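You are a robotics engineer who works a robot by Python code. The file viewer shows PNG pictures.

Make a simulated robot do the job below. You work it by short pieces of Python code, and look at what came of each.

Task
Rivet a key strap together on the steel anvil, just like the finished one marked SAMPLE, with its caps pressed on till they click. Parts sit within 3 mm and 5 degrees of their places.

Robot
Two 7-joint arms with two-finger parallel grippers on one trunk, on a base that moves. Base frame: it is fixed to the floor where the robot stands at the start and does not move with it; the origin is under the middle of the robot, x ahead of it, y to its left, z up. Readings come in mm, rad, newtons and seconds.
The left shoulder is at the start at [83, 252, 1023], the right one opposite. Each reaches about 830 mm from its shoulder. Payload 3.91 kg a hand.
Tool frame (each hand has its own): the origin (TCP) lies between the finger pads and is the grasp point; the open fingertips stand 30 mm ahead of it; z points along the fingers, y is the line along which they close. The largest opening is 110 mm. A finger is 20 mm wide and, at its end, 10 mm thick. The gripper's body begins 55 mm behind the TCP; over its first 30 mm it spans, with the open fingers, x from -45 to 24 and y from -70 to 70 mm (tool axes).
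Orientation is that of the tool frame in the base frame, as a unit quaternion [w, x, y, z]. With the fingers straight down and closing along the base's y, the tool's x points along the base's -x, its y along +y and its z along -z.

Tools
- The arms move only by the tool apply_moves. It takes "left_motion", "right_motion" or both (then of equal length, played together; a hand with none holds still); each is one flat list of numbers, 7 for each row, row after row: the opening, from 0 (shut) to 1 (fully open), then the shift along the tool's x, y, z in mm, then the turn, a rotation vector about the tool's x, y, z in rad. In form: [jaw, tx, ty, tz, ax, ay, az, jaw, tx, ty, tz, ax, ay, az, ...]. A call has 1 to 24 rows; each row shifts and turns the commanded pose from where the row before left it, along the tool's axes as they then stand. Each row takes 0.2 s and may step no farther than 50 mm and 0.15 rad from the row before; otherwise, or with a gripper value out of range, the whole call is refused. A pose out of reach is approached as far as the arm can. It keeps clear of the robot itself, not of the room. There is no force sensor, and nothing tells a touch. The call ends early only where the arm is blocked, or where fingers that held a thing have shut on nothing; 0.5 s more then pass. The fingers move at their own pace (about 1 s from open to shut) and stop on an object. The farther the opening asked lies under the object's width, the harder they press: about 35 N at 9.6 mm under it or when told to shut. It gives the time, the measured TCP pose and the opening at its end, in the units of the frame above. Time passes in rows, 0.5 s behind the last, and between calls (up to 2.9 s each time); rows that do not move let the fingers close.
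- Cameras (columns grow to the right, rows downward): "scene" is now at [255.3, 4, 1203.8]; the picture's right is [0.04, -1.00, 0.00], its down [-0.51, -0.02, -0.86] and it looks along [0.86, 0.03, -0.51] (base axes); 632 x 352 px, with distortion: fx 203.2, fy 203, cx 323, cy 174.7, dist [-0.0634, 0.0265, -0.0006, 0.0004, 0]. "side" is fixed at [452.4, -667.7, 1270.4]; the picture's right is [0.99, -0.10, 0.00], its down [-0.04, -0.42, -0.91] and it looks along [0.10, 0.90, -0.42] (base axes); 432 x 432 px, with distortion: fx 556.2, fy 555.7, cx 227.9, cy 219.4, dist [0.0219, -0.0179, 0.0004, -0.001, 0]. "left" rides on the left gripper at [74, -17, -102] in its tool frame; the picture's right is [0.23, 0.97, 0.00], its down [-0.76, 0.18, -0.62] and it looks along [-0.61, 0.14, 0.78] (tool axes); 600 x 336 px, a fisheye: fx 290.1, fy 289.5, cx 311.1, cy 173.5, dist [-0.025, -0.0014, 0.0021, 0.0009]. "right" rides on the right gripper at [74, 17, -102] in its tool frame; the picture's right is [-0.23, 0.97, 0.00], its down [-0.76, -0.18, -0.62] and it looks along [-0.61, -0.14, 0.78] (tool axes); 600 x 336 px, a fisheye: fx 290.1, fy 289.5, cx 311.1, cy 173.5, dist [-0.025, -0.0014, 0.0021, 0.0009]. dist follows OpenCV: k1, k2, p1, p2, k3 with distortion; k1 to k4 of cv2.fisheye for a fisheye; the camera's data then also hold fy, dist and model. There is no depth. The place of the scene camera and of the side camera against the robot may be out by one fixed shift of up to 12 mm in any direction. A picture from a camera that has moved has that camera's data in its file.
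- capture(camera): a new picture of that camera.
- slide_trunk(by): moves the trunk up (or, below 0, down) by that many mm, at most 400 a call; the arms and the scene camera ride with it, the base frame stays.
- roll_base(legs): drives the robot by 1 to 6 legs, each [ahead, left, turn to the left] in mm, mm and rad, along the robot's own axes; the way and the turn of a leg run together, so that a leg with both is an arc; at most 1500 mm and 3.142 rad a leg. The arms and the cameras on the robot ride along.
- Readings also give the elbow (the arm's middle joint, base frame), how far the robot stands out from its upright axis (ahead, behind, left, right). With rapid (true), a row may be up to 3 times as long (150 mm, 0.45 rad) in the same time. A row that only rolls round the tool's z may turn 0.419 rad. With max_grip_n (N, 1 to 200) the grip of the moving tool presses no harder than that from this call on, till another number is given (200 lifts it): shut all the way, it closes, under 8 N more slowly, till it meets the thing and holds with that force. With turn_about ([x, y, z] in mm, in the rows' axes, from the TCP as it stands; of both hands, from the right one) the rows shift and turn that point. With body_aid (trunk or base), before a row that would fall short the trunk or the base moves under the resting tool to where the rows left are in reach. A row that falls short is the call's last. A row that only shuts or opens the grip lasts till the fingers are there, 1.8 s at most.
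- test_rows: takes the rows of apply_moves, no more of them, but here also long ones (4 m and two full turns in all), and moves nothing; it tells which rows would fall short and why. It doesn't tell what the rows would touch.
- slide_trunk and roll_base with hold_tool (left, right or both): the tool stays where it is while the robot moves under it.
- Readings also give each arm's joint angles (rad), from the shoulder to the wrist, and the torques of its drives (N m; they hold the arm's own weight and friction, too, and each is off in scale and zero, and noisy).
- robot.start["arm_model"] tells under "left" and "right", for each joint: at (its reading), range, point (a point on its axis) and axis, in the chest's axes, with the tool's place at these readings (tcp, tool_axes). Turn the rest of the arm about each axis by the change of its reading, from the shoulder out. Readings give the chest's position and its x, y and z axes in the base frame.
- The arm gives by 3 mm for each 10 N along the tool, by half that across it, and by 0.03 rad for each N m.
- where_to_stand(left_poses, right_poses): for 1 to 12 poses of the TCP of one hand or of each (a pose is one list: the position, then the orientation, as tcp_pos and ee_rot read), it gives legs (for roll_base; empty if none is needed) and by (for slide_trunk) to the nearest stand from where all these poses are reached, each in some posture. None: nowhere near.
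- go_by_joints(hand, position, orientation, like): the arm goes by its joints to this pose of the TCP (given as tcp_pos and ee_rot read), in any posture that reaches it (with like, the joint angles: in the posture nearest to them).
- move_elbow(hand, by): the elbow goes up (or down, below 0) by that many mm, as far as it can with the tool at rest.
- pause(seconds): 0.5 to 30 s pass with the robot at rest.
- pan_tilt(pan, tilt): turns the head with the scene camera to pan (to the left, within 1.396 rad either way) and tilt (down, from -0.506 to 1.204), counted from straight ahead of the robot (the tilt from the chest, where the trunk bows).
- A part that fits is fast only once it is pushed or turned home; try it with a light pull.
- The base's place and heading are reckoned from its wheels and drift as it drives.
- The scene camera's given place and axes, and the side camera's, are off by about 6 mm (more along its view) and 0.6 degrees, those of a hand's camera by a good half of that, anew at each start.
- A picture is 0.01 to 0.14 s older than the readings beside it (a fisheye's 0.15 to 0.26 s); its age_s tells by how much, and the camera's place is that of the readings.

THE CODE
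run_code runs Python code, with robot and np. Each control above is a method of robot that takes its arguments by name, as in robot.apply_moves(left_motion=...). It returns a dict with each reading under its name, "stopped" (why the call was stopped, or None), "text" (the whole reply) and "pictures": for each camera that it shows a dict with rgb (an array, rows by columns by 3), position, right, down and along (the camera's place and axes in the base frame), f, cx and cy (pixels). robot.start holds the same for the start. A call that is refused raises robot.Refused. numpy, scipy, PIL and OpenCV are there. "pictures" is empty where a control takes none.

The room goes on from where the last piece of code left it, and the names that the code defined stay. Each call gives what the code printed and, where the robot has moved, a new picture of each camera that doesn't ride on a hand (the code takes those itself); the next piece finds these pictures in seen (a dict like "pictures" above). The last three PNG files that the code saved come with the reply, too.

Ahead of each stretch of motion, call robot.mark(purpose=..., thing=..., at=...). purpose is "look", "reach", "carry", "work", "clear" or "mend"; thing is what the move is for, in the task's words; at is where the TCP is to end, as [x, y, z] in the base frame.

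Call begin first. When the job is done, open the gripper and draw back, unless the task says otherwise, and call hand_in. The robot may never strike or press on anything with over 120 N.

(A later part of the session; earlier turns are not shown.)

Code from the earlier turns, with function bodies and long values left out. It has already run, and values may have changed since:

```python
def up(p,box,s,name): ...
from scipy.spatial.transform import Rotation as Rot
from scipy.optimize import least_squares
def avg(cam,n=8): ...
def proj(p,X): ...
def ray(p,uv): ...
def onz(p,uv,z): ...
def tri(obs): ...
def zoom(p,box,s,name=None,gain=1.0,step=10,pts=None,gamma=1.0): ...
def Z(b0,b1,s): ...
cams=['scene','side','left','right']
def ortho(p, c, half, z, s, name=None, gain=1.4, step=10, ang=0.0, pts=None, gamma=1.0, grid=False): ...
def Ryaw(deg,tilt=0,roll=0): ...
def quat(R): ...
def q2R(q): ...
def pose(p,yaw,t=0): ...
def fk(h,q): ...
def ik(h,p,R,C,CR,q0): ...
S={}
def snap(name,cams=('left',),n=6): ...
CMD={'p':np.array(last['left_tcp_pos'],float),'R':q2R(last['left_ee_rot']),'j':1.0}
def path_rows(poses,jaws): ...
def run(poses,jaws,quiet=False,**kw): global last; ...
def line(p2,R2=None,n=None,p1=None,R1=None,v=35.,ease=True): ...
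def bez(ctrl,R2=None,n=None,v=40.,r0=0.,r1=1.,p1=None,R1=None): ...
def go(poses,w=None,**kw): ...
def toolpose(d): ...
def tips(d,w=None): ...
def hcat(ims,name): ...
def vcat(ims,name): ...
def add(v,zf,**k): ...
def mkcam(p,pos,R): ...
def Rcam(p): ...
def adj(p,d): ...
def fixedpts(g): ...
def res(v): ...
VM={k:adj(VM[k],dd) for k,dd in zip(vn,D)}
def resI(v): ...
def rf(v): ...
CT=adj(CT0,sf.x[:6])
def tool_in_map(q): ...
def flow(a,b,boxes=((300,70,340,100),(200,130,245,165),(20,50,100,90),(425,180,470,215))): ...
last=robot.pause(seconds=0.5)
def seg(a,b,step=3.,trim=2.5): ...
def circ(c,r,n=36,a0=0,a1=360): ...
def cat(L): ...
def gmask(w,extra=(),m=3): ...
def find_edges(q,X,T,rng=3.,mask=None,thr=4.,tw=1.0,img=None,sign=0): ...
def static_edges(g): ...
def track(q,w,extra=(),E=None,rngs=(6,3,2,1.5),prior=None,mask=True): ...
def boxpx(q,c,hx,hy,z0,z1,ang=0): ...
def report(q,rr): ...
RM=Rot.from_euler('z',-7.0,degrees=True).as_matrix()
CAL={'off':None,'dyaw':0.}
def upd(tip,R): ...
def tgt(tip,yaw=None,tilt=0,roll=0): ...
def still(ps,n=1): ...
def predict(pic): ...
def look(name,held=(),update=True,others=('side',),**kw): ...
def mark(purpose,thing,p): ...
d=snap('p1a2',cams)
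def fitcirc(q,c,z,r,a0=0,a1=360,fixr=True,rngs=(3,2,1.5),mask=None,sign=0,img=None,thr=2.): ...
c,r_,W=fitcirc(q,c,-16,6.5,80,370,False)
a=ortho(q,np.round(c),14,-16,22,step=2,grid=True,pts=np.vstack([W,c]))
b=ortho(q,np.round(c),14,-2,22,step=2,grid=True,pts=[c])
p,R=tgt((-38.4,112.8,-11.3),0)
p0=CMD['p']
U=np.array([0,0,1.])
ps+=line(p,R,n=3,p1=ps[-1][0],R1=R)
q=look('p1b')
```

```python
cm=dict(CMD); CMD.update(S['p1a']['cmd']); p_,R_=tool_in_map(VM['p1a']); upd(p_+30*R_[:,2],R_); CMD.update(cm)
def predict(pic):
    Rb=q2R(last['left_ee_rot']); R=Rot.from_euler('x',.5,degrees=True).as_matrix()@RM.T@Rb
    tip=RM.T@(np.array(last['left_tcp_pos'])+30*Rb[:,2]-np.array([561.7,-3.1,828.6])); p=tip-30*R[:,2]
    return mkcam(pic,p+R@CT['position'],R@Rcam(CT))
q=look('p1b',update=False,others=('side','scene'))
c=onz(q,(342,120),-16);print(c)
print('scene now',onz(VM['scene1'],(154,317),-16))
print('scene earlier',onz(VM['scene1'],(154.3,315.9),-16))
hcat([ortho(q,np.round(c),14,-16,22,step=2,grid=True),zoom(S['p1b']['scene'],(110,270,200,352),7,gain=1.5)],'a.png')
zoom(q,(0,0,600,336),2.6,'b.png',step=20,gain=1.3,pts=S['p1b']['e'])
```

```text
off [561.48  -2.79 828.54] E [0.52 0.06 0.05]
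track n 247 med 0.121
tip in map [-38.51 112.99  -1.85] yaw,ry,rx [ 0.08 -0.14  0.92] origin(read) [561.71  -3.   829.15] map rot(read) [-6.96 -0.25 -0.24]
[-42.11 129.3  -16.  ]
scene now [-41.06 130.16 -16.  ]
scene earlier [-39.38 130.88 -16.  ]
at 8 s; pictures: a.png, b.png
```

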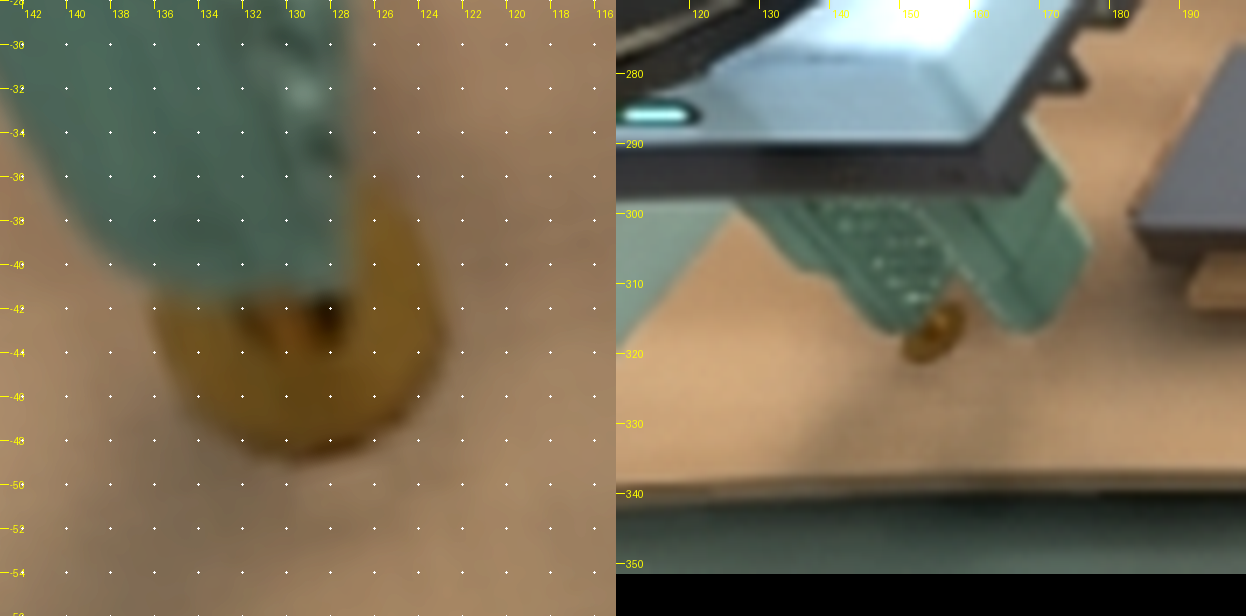

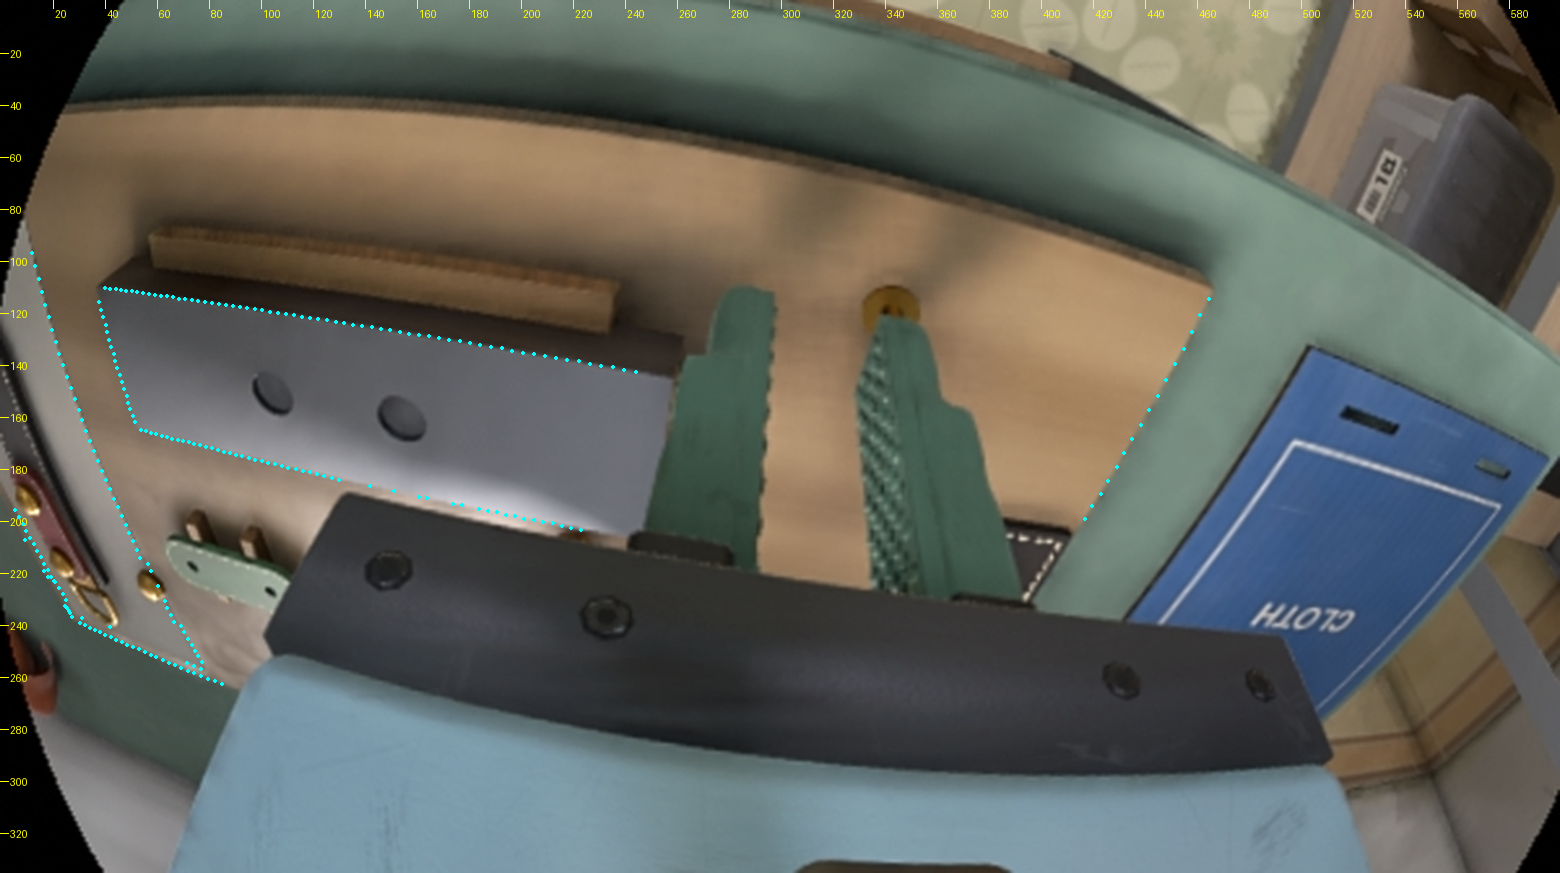

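```python
p,R=tgt((-36.7,129.5,4.),0)
mark('mend','first rivet post',p)
p0=CMD['p']
ps=line(p0+15*U,n=3,ease=False)
ps+=bez([p0+23*U,p+8*U,p],R,n=4,p1=ps[-1][0])
go(still(ps,1))
q=look('p1c',others=('scene',))
hcat([zoom(q,(250,80,390,190),7,gain=1.5),ortho(q,(-42,130),12,-16,22,step=2,grid=True)],'a.png')
```

```text
t 10.2 stopped None cmd [540.84 130.22 862.54] tcp [540.4, 129.3, 862.4] drot [ 0.23 -0.01  0.17] w 19.6
  q [2.258, 1.225, -1.569, 2.25, -1.497, 1.618, -2.063] tau [11.21, -1.84, 7.46, -0.5, -0.18, -0.3, -0.16] chest [153.6, -115.1, 1035.1] [86.5, -104.0, -0.171]
track n 278 med 0.119
tip in map [-37.13 129.02   4.49] yaw,ry,rx [0.23 0.12 0.6 ] origin(read) [561.54  -3.16 827.91] map rot(read) [-7.11 -0.06 -0.38]
off [561.96  -2.36 828.04] E [0.6  0.12 0.29]
at 10 s; pictures: scene, side, a.png
```

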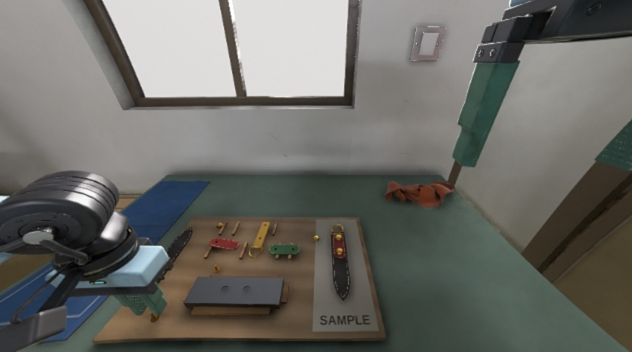

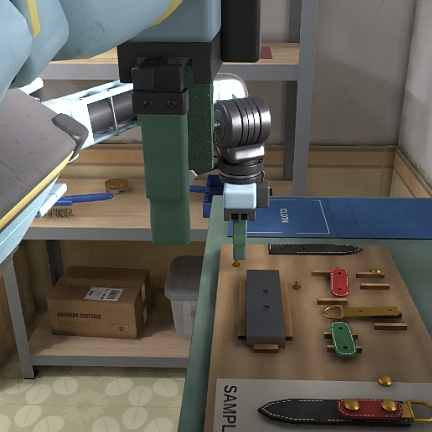

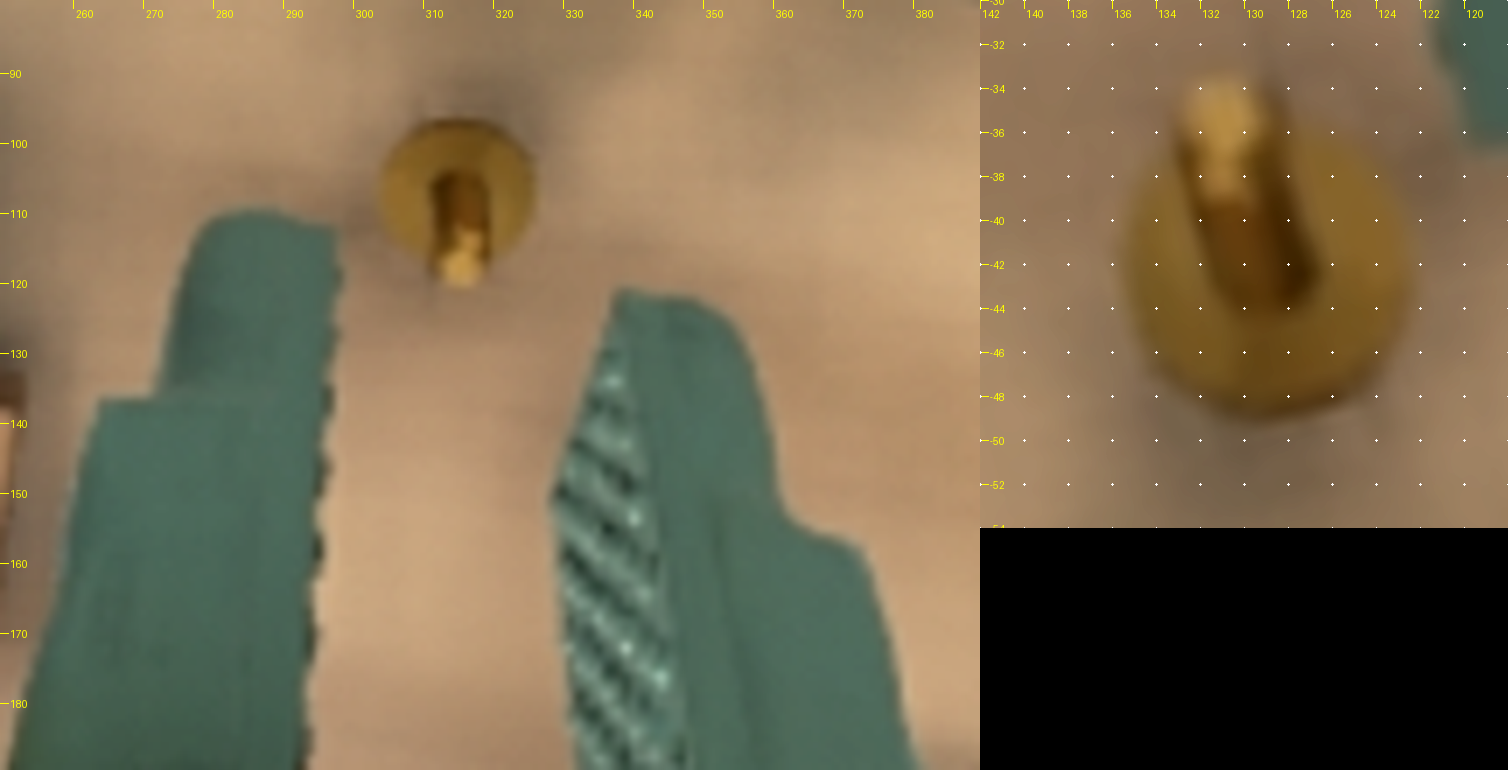

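```python
p,R=tgt((-36.7,129.0,-11.3))
mark('reach','first rivet post',p)
go(still(line(p,R,n=3),1))
q=look('p1d')
a=ortho(q,(-42,130),12,-16,22,step=2,grid=True)
c,r_,W=fitcirc(q,(-42,129),-16.3,6.6,50,330,False);print(c,r_)
if abs(c[1]-CAL['tip'][1])<1.0 and abs(r_-6.6)<.5:
    go([(CMD['p'],CMD['R'])],0,max_grip_n=15)
    q=look('p1e')
hcat([zoom(q,(270,90,360,170),6,gain=1.5),a,ortho(q,(-42,130),12,-16,22,step=2,grid=True)],'a.png')
```

```text
t 11.2 stopped None cmd [541.26 130.15 846.74] tcp [541.8, 130.6, 847.8] drot [ 0.23 -0.01  0.06] w 19.6
  q [2.264, 1.227, -1.627, 2.253, -1.529, 1.574, -2.065] tau [10.37, -2.29, 7.95, -0.21, -0.05, -0.2, -0.12] chest [152.1, -115.6, 1034.6] [86.5, -104.0, -0.171]
track n 244 med 0.107
tip in map [-36.53 129.12  -9.96] yaw,ry,rx [0.21 0.03 0.64] origin(read) [562.33  -1.89 827.76] map rot(read) [-7.2   0.03 -0.41]
off [561.78  -2.46 826.7 ] E [0.64 0.03 0.26]
[-42.17 128.96] 6.778628379119679
t 12.8 stopped None cmd [541.26 130.15 846.74] tcp [542.0, 130.7, 847.9] drot [ 0.23 -0.01  0.17] w 4.1
  q [2.264, 1.227, -1.627, 2.253, -1.529, 1.576, -2.065] tau [11.06, -2.34, 7.64, 0.22, -0.03, -0.24, -0.13] chest [152.1, -115.6, 1034.6] [86.5, -104.0, -0.171]
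track n 240 med 0.114
tip in map [-36.47 129.16 -10.95] yaw,ry,rx [0.17 0.01 0.63] origin(read) [562.46  -1.82 828.85] map rot(read) [-7.05  0.05 -0.4 ]
off [561.72  -2.49 827.7 ] E [0.63 0.01 0.22]
at 13 s; pictures: scene, side, a.png
```

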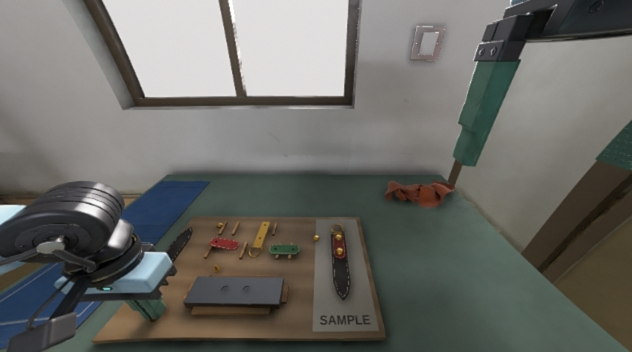

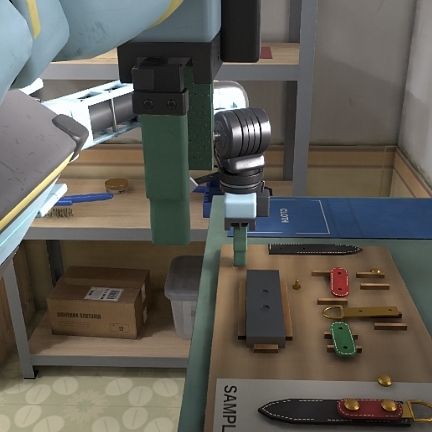

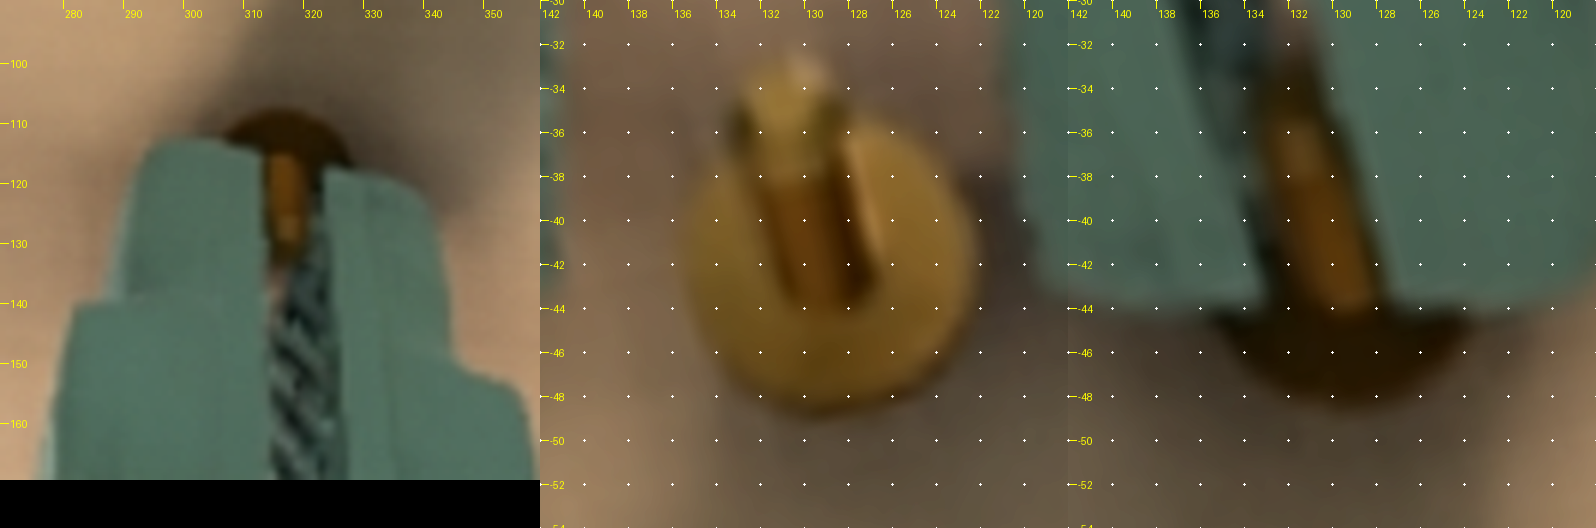

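```python
def intool(q,X):
    p,R=tool_in_map(q); return (np.array(X,float)-p)@R
def inmap(q,X):
    p,R=tool_in_map(q); return np.array(X,float)@R.T+p
for k in ('p1c','p1d','p1e'):
    c,r_,W=fitcirc(VM[k],(-42,129),-18,6.5,135,225,True,rngs=(2,1.5));print(k,c,intool(VM[k],[c[0],c[1],-18]))
HP=intool(q,[c[0],c[1],-18])
for k in ('left2b','p1a','p1b','p1c','p1d','p1e'):
    print(k,[np.r_[fitcirc(VM[k],(0,y),0,7,0,360,False,rngs=(1.5,1.2),sign=1)[:2]] for y in ((-20,20) if k not in('left2b','p1a') else (-20,))])
def tgt_held(Xt,Xm,yaw=None,**k):
    _,R=tgt((0,0,0),yaw,**k); Rm=CAL['E']@RM.T@R
    return tgt(np.array(Xm,float)-Rm@(np.array(Xt)-[0,0,30]),yaw,**k)
p,R=tgt_held(HP,(0,-20,3),0)
mark('carry','first rivet post into the anvil',p-5*U)
p0=CMD['p']
ps=bez([p0+50*U,p0+55*U,p+45*U,p+10*U],R,n=9)
ps+=line(p,R,n=2,p1=ps[-1][0],R1=R)
print(np.array([RM.T@(a-30*U-CAL['off']) for a,b in ps]))
go(still(ps,2))
q=look('p1f')
hcat([zoom(q,(270,90,360,170),6,gain=1.5),ortho(q,(0,-20),12,0,22,step=2,grid=True,gain=2,pts=circ((0,-20,0),7)[0])],'a.png')
print('head',inmap(q,HP))
zoom(q,(0,0,600,336),2.6,'b.png',step=20,gain=1.3,pts=S['p1f']['e'])
```

```text
p1c [-41.96 129.14] [ 4.78 -0.09 52.5 ]
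p1d [-41.81 129.33] [ 5.27  0.14 38.05]
p1e [-41.18 129.63] [ 4.71  0.41 37.05]
Traceback (most recent call last):
  File "code25", line 10, in <module>
    print(k,[np.r_[fitcirc(VM[k],(0,y),0,7,0,360,False,rngs=(1.5,1.2),sign=1)[:2]] for y in ((-20,20) if k not in('left2b','p1a') else (-20,))])
                   ~~~~~~~^^^^^^^^^^^^^^^^^^^^^^^^^^^^^^^^^^^^^^^^^^^^^^^^^^^
  File "code20", line 7, in fitcirc
    s=least_squares(lambda v:np.linalg.norm(W-v[:2],axis=1)-(r if fixr else v[2]),np.r_[c,r],loss='cauchy',f_scale=.2); c=s.x[:2]
  File "code20", line 7, in <lambda>
    s=least_squares(lambda v:np.linalg.norm(W-v[:2],axis=1)-(r if fixr else v[2]),np.r_[c,r],loss='cauchy',f_scale=.2); c=s.x[:2]
                                            ~^~~~~~
ValueError: operands could not be broadcast together with shapes (0,) (2,)
at 13 s; pictures: none, as the robot has not moved
```

```python
for k in ('left2b','p1a','p1b','p1c','p1d','p1e'):
    for y in (-20,20):
        try: print(k,np.r_[fitcirc(VM[k],(0,y),0,7,0,360,False,rngs=(1.5,1.2),sign=-1)[:2]])
        except Exception as ex: print(k,y,'no')
def tgt_held(Xt,Xm,yaw=None,**k):
    _,R=tgt((0,0,0),yaw,**k); Rm=CAL['E']@RM.T@R
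    return tgt(np.array(Xm,float)-Rm@(np.array(Xt)-[0,0,30]),yaw,**k)
HP=np.array([4.85,.35,37.05])
p,R=tgt_held(HP,(0,-20,3),0)
mark('carry','first rivet post into the anvil',p-5*U)
p0=CMD['p']
ps=bez([p0+50*U,p0+55*U,p+35*U,p+8*U],R,n=9)
ps+=line(p,R,n=2,p1=ps[-1][0],R1=R)
print(np.array([RM.T@(a-30*U-CAL['off']) for a,b in ps]))
go(still(ps,2))
q=look('p1f')
hcat([zoom(q,(270,90,360,170),6,gain=1.5),ortho(q,(0,-20),12,0,22,step=2,grid=True,gain=2,pts=circ((0,-20,0),7)[0])],'a.png')
print('head',inmap(q,HP))
zoom(q,(0,0,600,336),2.6,'b.png',step=20,gain=1.3,pts=S['p1f']['e'])
```

```text
left2b [  0.09 -19.69   6.92]
left2b [  52.97 -423.59  451.78]
p1a [ -0.01 -19.66   6.86]
p1a [ 1.12 19.83  7.28]
p1b [ -0.03 -19.45   6.8 ]
p1b [ 0.05 20.51  6.82]
p1c [  0.05 -19.95   6.78]
p1c [ 0.02 20.02  6.83]
p1d [  0.03 -20.04   6.79]
p1d [ 0.01 19.86  6.83]
p1e [  0.   -20.01   6.75]
p1e [ 0.06 19.88  6.8 ]
[[-36.41 128.93   2.39]
 [-35.1  124.2   21.01]
 [-29.89 105.35  33.81]
 [-22.95  80.2   38.17]
 [-15.66  53.83  38.77]
 [ -8.62  28.35  37.04]
 [ -2.35   5.63  33.37]
 [  2.58 -12.22  27.45]
 [  4.85 -20.43  18.04]
 [  4.85 -20.43  14.04]
 [  4.85 -20.43  10.04]]
t 15.5 stopped None cmd [564.04 -23.36 867.74] tcp [564.5, -22.1, 867.1] drot [ 0.23 -0.01  0.34] w 4.1
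  q [2.292, 0.726, -1.599, 2.042, -1.471, 1.576, -1.775] tau [16.1, -1.07, 8.48, -0.2, 0.06, -0.18, -0.13] chest [153.4, -115.9, 1033.9] [86.5, -104.0, -0.171]
track n 285 med 0.119
tip in map [  5.54 -20.53   8.31] yaw,ry,rx [0.11 0.08 0.45] origin(read) [561.51  -0.92 828.79] map rot(read) [-6.99 -0.04 -0.22]
off [561.04  -2.3  829.43] E [0.45 0.08 0.33]
head [  0.68 -20.14   1.27]
at 16 s; pictures: scene, side, a.png, b.png
```

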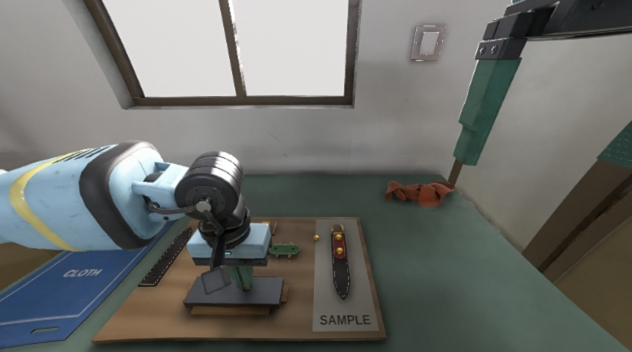

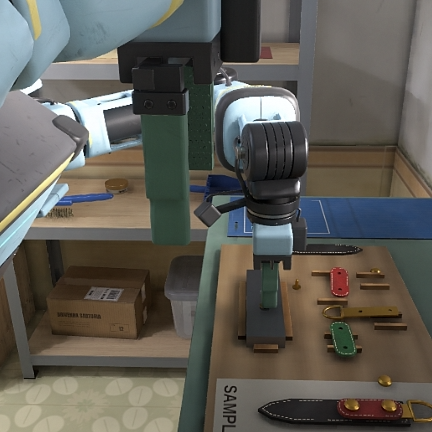

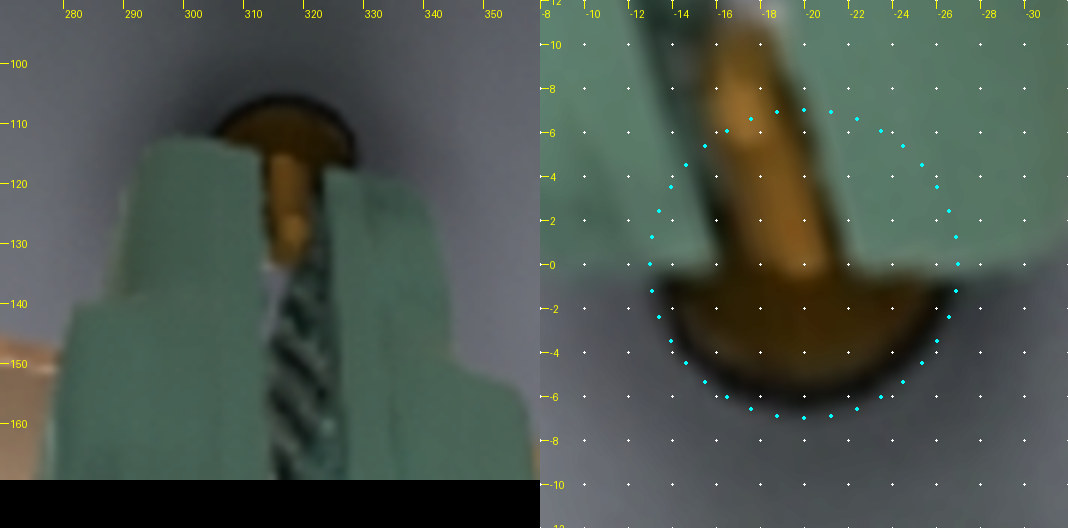

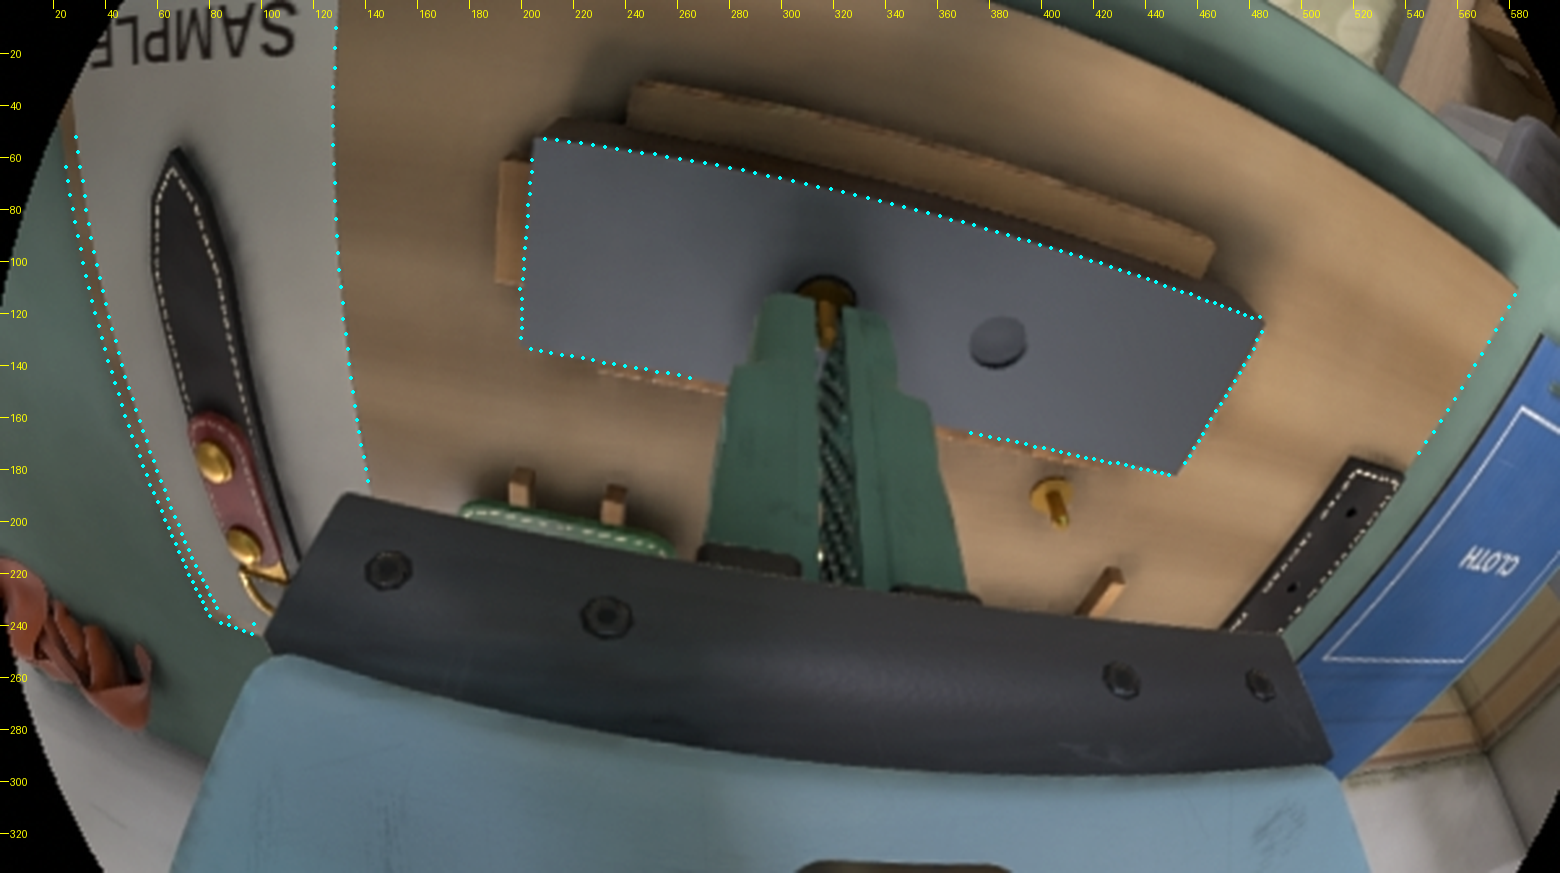

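```python
def nudge(d,dyaw=0,n=2,hold=2,about=None,**kw):
    R=Rot.from_euler('z',dyaw,degrees=True).as_matrix()@CMD['R']; p=CMD['p']+RM@np.array(d,float)
    if about is not None: p=p+CMD['R']@about-R@about
    return go(still(line(p,R,n=n),hold),**kw)
p0=CMD['p'];R=CMD['R']
go(still([(p0+RM@[-.5,.15,-.4],R),(p0+RM@[-.5,.15,-1.6],R),(p0+RM@[-.5,.15,-3.0],R)],2))
q=look('p1g')
print('head',inmap(q,HP))
hcat([zoom(q,(270,90,360,170),6,gain=1.5),ortho(q,(0,-20),12,0,22,step=2,grid=True,gain=2,pts=circ((0,-20,0),6.8)[0]),zoom(S['p1g']['side'],(240,270,300,335),7,gain=2)],'a.png')
```

```text
t 16.6 stopped None cmd [563.56 -23.15 864.74] tcp [564.6, -23.9, 866.4] drot [ 0.23 -0.01  0.34] w 4.1
  q [2.286, 0.726, -1.602, 2.044, -1.477, 1.573, -1.775] tau [15.85, -1.87, 8.38, -0.14, -0.03, -0.2, -0.15] chest [153.4, -115.9, 1033.9] [86.5, -104.0, -0.171]
track n 283 med 0.108
tip in map [  5.53 -20.46   6.15] yaw,ry,rx [0.09 0.07 0.45] origin(read) [561.61  -2.8  830.25] map rot(read) [-6.97 -0.03 -0.23]
off [560.57  -2.17 828.59] E [0.45 0.07 0.31]
head [  0.67 -20.06  -0.9 ]
at 17 s; pictures: scene, side, a.png
```

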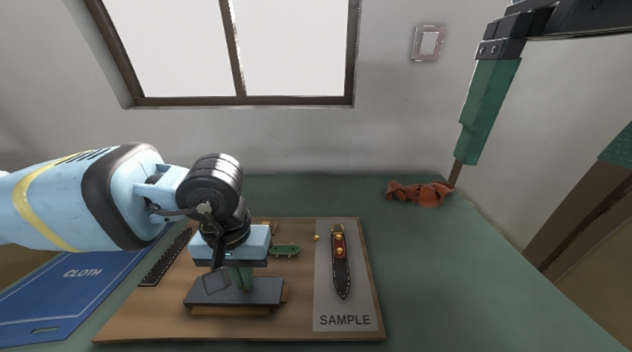

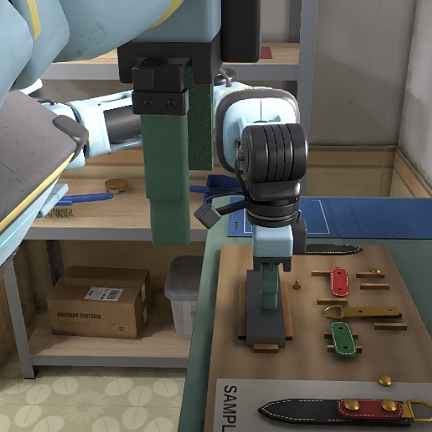

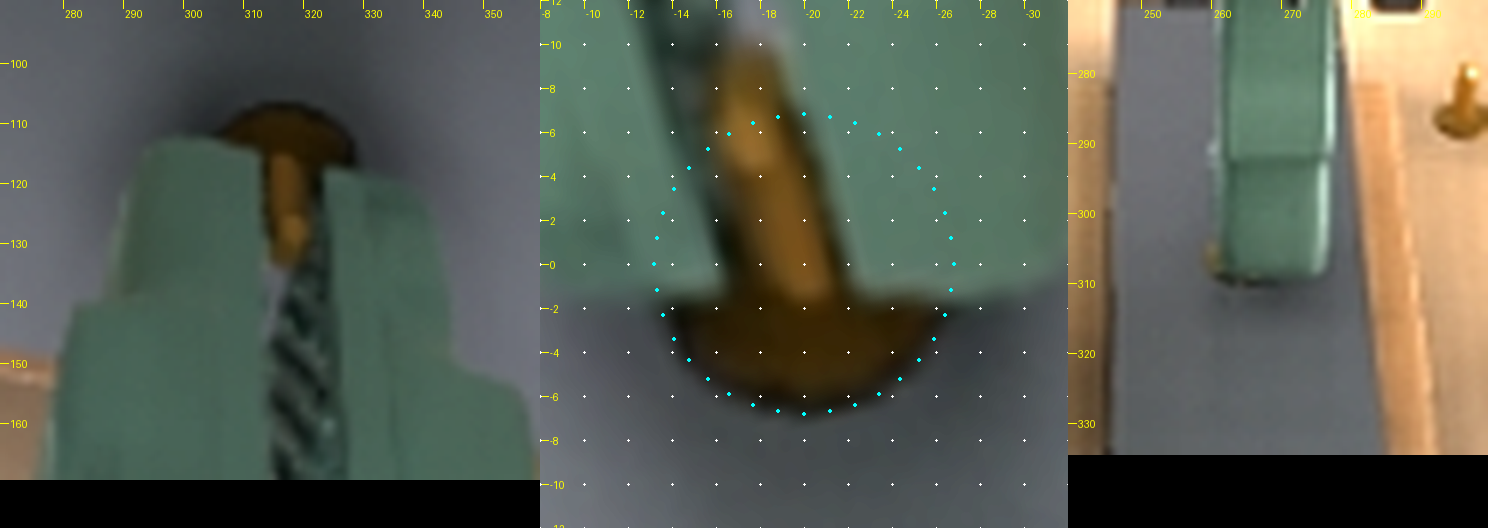

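```python
nudge((-.4,0,-1.2),n=1)
q=look('p1h')
print('head',inmap(q,HP))
hcat([zoom(q,(270,90,360,170),6,gain=1.5),ortho(q,(0,-20),12,0,22,step=2,grid=True,gain=2,pts=circ((0,-20,0),6.8)[0]),ortho(q,(0,20),12,0,22,step=2,grid=True,gain=2)],'a.png')
hcat([ortho(q,(52,62),14,-16.3,22,step=2,grid=True),ortho(q,(52,62),14,-1.5,22,step=2,grid=True)],'b.png')
```

```text
t 17.3 stopped None cmd [563.17 -23.1  863.54] tcp [563.8, -23.7, 864.6] drot [ 0.22 -0.13  0.34] w 4.1
  q [2.285, 0.726, -1.602, 2.047, -1.48, 1.571, -1.772] tau [14.95, -1.74, 7.68, 0.17, 0.29, -0.23, -0.13] chest [153.5, -115.9, 1033.9] [86.5, -104.0, -0.171]
track n 282 med 0.111
tip in map [  4.84 -20.55   5.32] yaw,ry,rx [ 0.09 -0.01  0.46] origin(read) [561.57  -2.6  829.28] map rot(read) [-6.97 -0.06 -0.24]
off [560.86  -2.11 828.22] E [ 0.46 -0.01  0.31]
head [ -0.01 -20.15  -1.73]
at 17 s; pictures: scene, side, a.png, b.png
```

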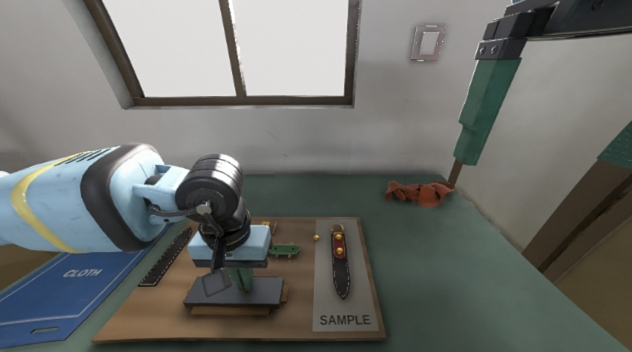

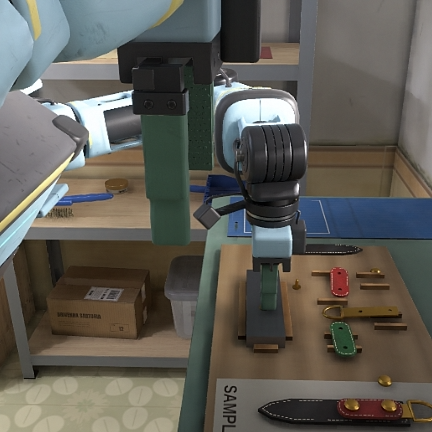

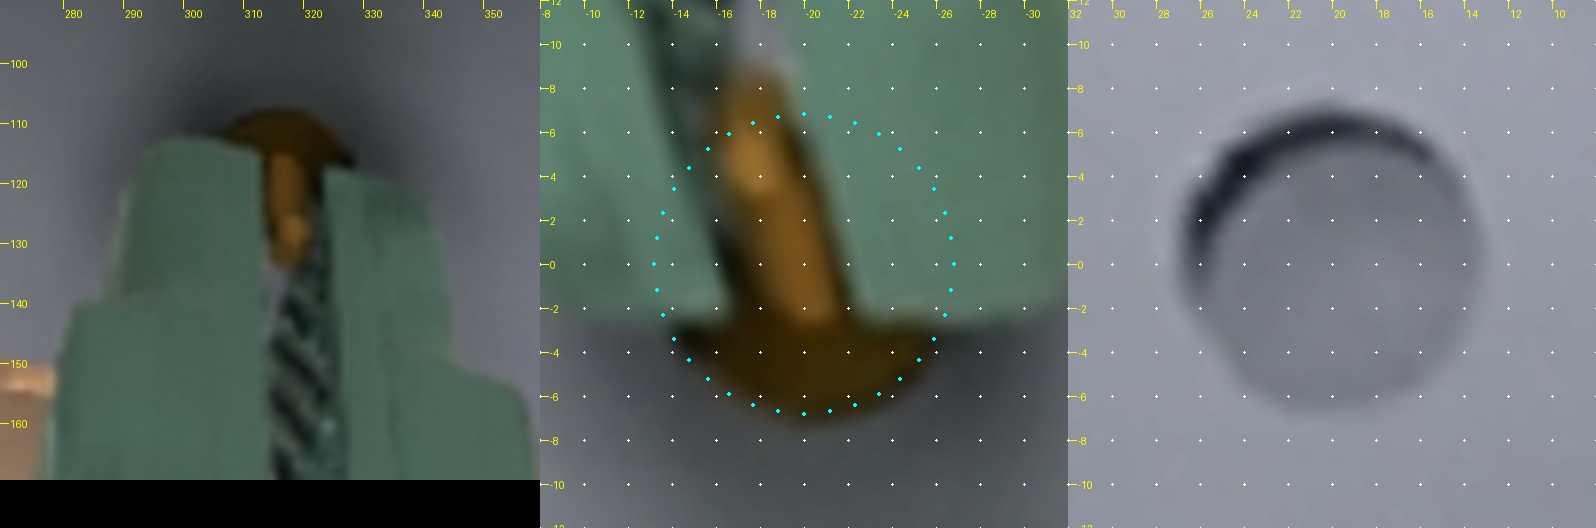

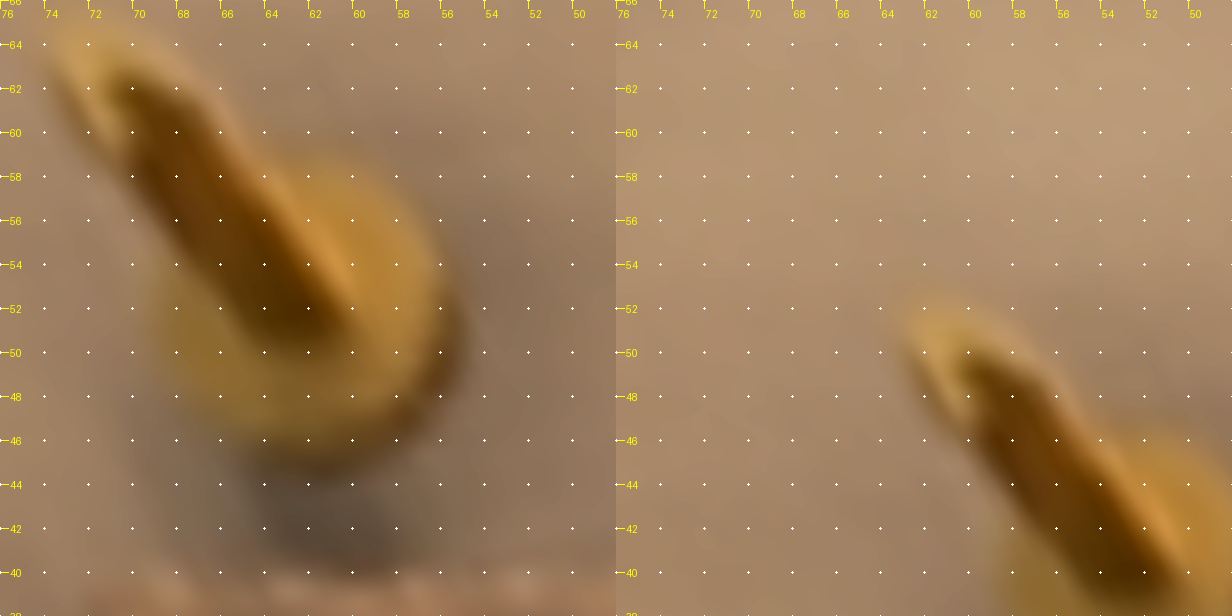

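```python
hcat([zoom(VM[k],(302,100,332,142),13,gain=2.5,step=5) for k in ('p1e','p1f','p1g','p1h')],'a.png')
for k in ('p1e','p1f','p1g','p1h'):
    print(k,VM[k]['rgb'][102:114,315:319].mean(1).T.round(0).astype(int).tolist())
    print('   ',VM[k]['rgb'][120:138,316:320,0].mean(1).round(0).astype(int).tolist())
hcat([zoom(S[k]['side'],(250,295,280,320),16,gain=2,step=5) for k in ('p1f','p1g','p1h')],'b.png')
```

```text
p1e [[58, 56, 54, 53, 52, 48, 38, 30, 28, 26, 26, 26], [50, 48, 46, 45, 44, 39, 28, 19, 17, 17, 17, 17], [38, 36, 34, 34, 33, 27, 13, 4, 1, 2, 2, 2]]
    [58, 58, 56, 55, 53, 52, 57, 57, 55, 50, 38, 32, 30, 30, 33, 38, 42, 44]
p1f [[33, 34, 32, 23, 10, 14, 24, 28, 28, 28, 28, 27], [36, 36, 33, 25, 11, 12, 20, 22, 20, 19, 18, 18], [37, 37, 34, 25, 9, 8, 10, 8, 4, 3, 2, 2]]
    [57, 56, 55, 54, 52, 53, 61, 63, 63, 60, 54, 49, 45, 44, 44, 44, 44, 44]
p1g [[34, 33, 34, 33, 32, 16, 20, 27, 29, 29, 28, 28], [37, 36, 36, 36, 33, 15, 16, 20, 20, 20, 19, 18], [38, 37, 38, 37, 32, 11, 7, 7, 5, 3, 2, 2]]
    [55, 55, 54, 53, 52, 52, 62, 64, 63, 60, 54, 50, 46, 44, 43, 44, 44, 44]
p1h [[36, 35, 35, 34, 34, 33, 25, 24, 28, 28, 28, 28], [39, 38, 38, 37, 37, 34, 23, 19, 21, 20, 20, 20], [40, 39, 39, 38, 37, 31, 15, 6, 4, 3, 3, 2]]
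    [54, 55, 54, 53, 52, 53, 62, 64, 63, 61, 55, 50, 46, 45, 44, 44, 43, 43]
at 17 s; pictures: a.png, b.png
```

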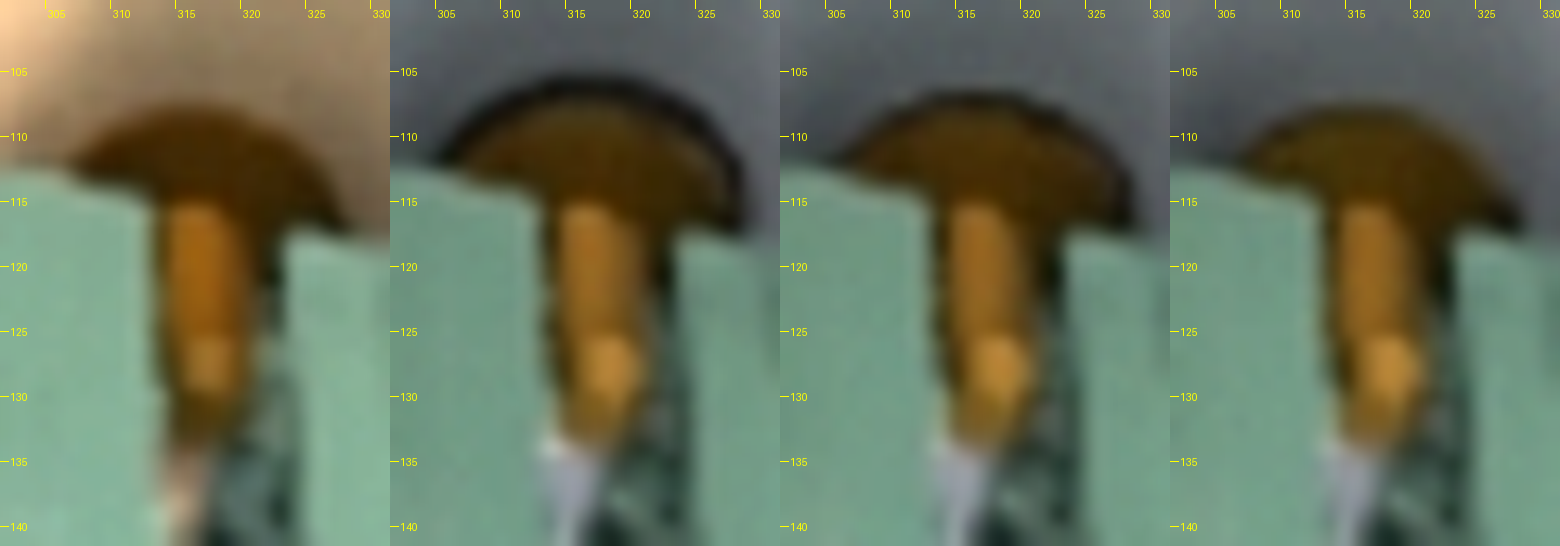

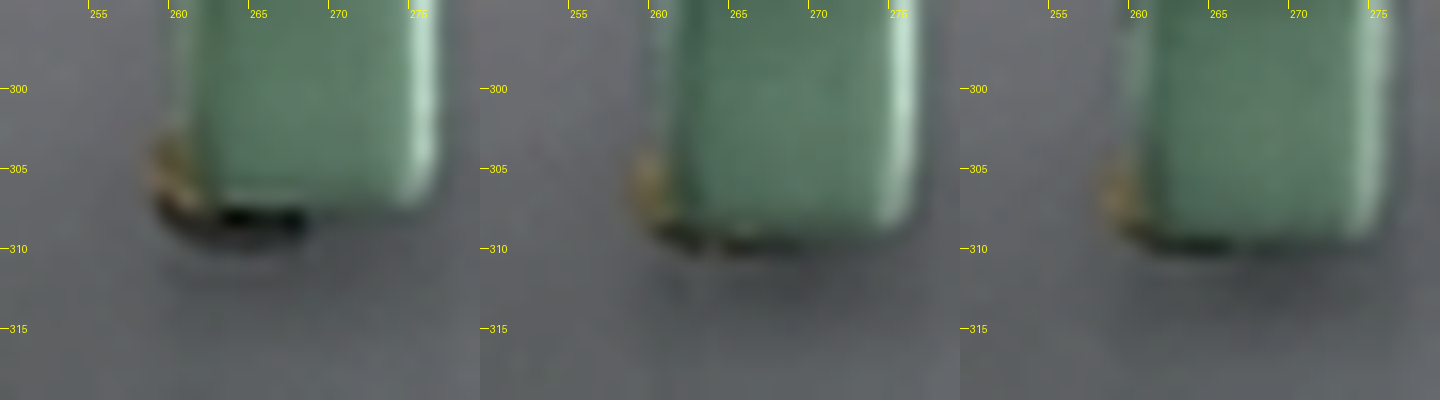

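```python
p0=CMD['p'];R0=CMD['R']
mark('clear','first rivet post',p0)
go([(p0,R0)],20,quiet=True)
p,R=tgt((56.8,62.3,4.),0)
mark('reach','second rivet post',p-15*U)
ps=line(p0+14*U,n=2,ease=False)
ps+=bez([p0+40*U,p+45*U,p],R,n=6,p1=ps[-1][0])
go(still(ps,2))
q=look('p2a',others=('side','scene'))
c,r_,W=fitcirc(q,(51.7,62.3),-16.3,6.6,50,330,False);print(c,r_)
hcat([zoom(q,(270,80,360,170),6,gain=1.5),ortho(q,(52,62),12,-16.3,22,step=2,grid=True),zoom(S['p2a']['side'],(245,265,315,325),8,gain=2)],'a.png')
zoom(q,(0,0,600,336),2.6,'b.png',step=20,gain=1.3,pts=S['p2a']['e'])
```

```text
t 17.9 stopped None cmd [563.17 -23.1  863.54] tcp [563.8, -22.8, 864.7] drot [ 0.11 -0.01 -0.  ] w 19.9
t 20.2 stopped None cmd [624.83  52.8  862.22] tcp [625.4, 52.7, 863.8] drot [0.   0.   0.09] w 19.9
  q [2.295, 0.885, -1.632, 1.901, -1.489, 1.578, -2.082] tau [14.97, -2.0, 8.91, -0.43, -0.12, -0.29, -0.12] chest [153.6, -115.9, 1033.4] [86.5, -104.0, -0.171]
track n 221 med 0.134
tip in map [55.7  61.75  5.58] yaw,ry,rx [-0.18  0.02  0.58] origin(read) [562.59  -1.8  828.22] map rot(read) [-7.04  0.05 -0.58]
off [562.02  -1.7  826.65] E [0.58 0.02 0.13]
[52.02 62.01] 6.527556151816942
at 20 s; pictures: scene, side, a.png, b.png
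```

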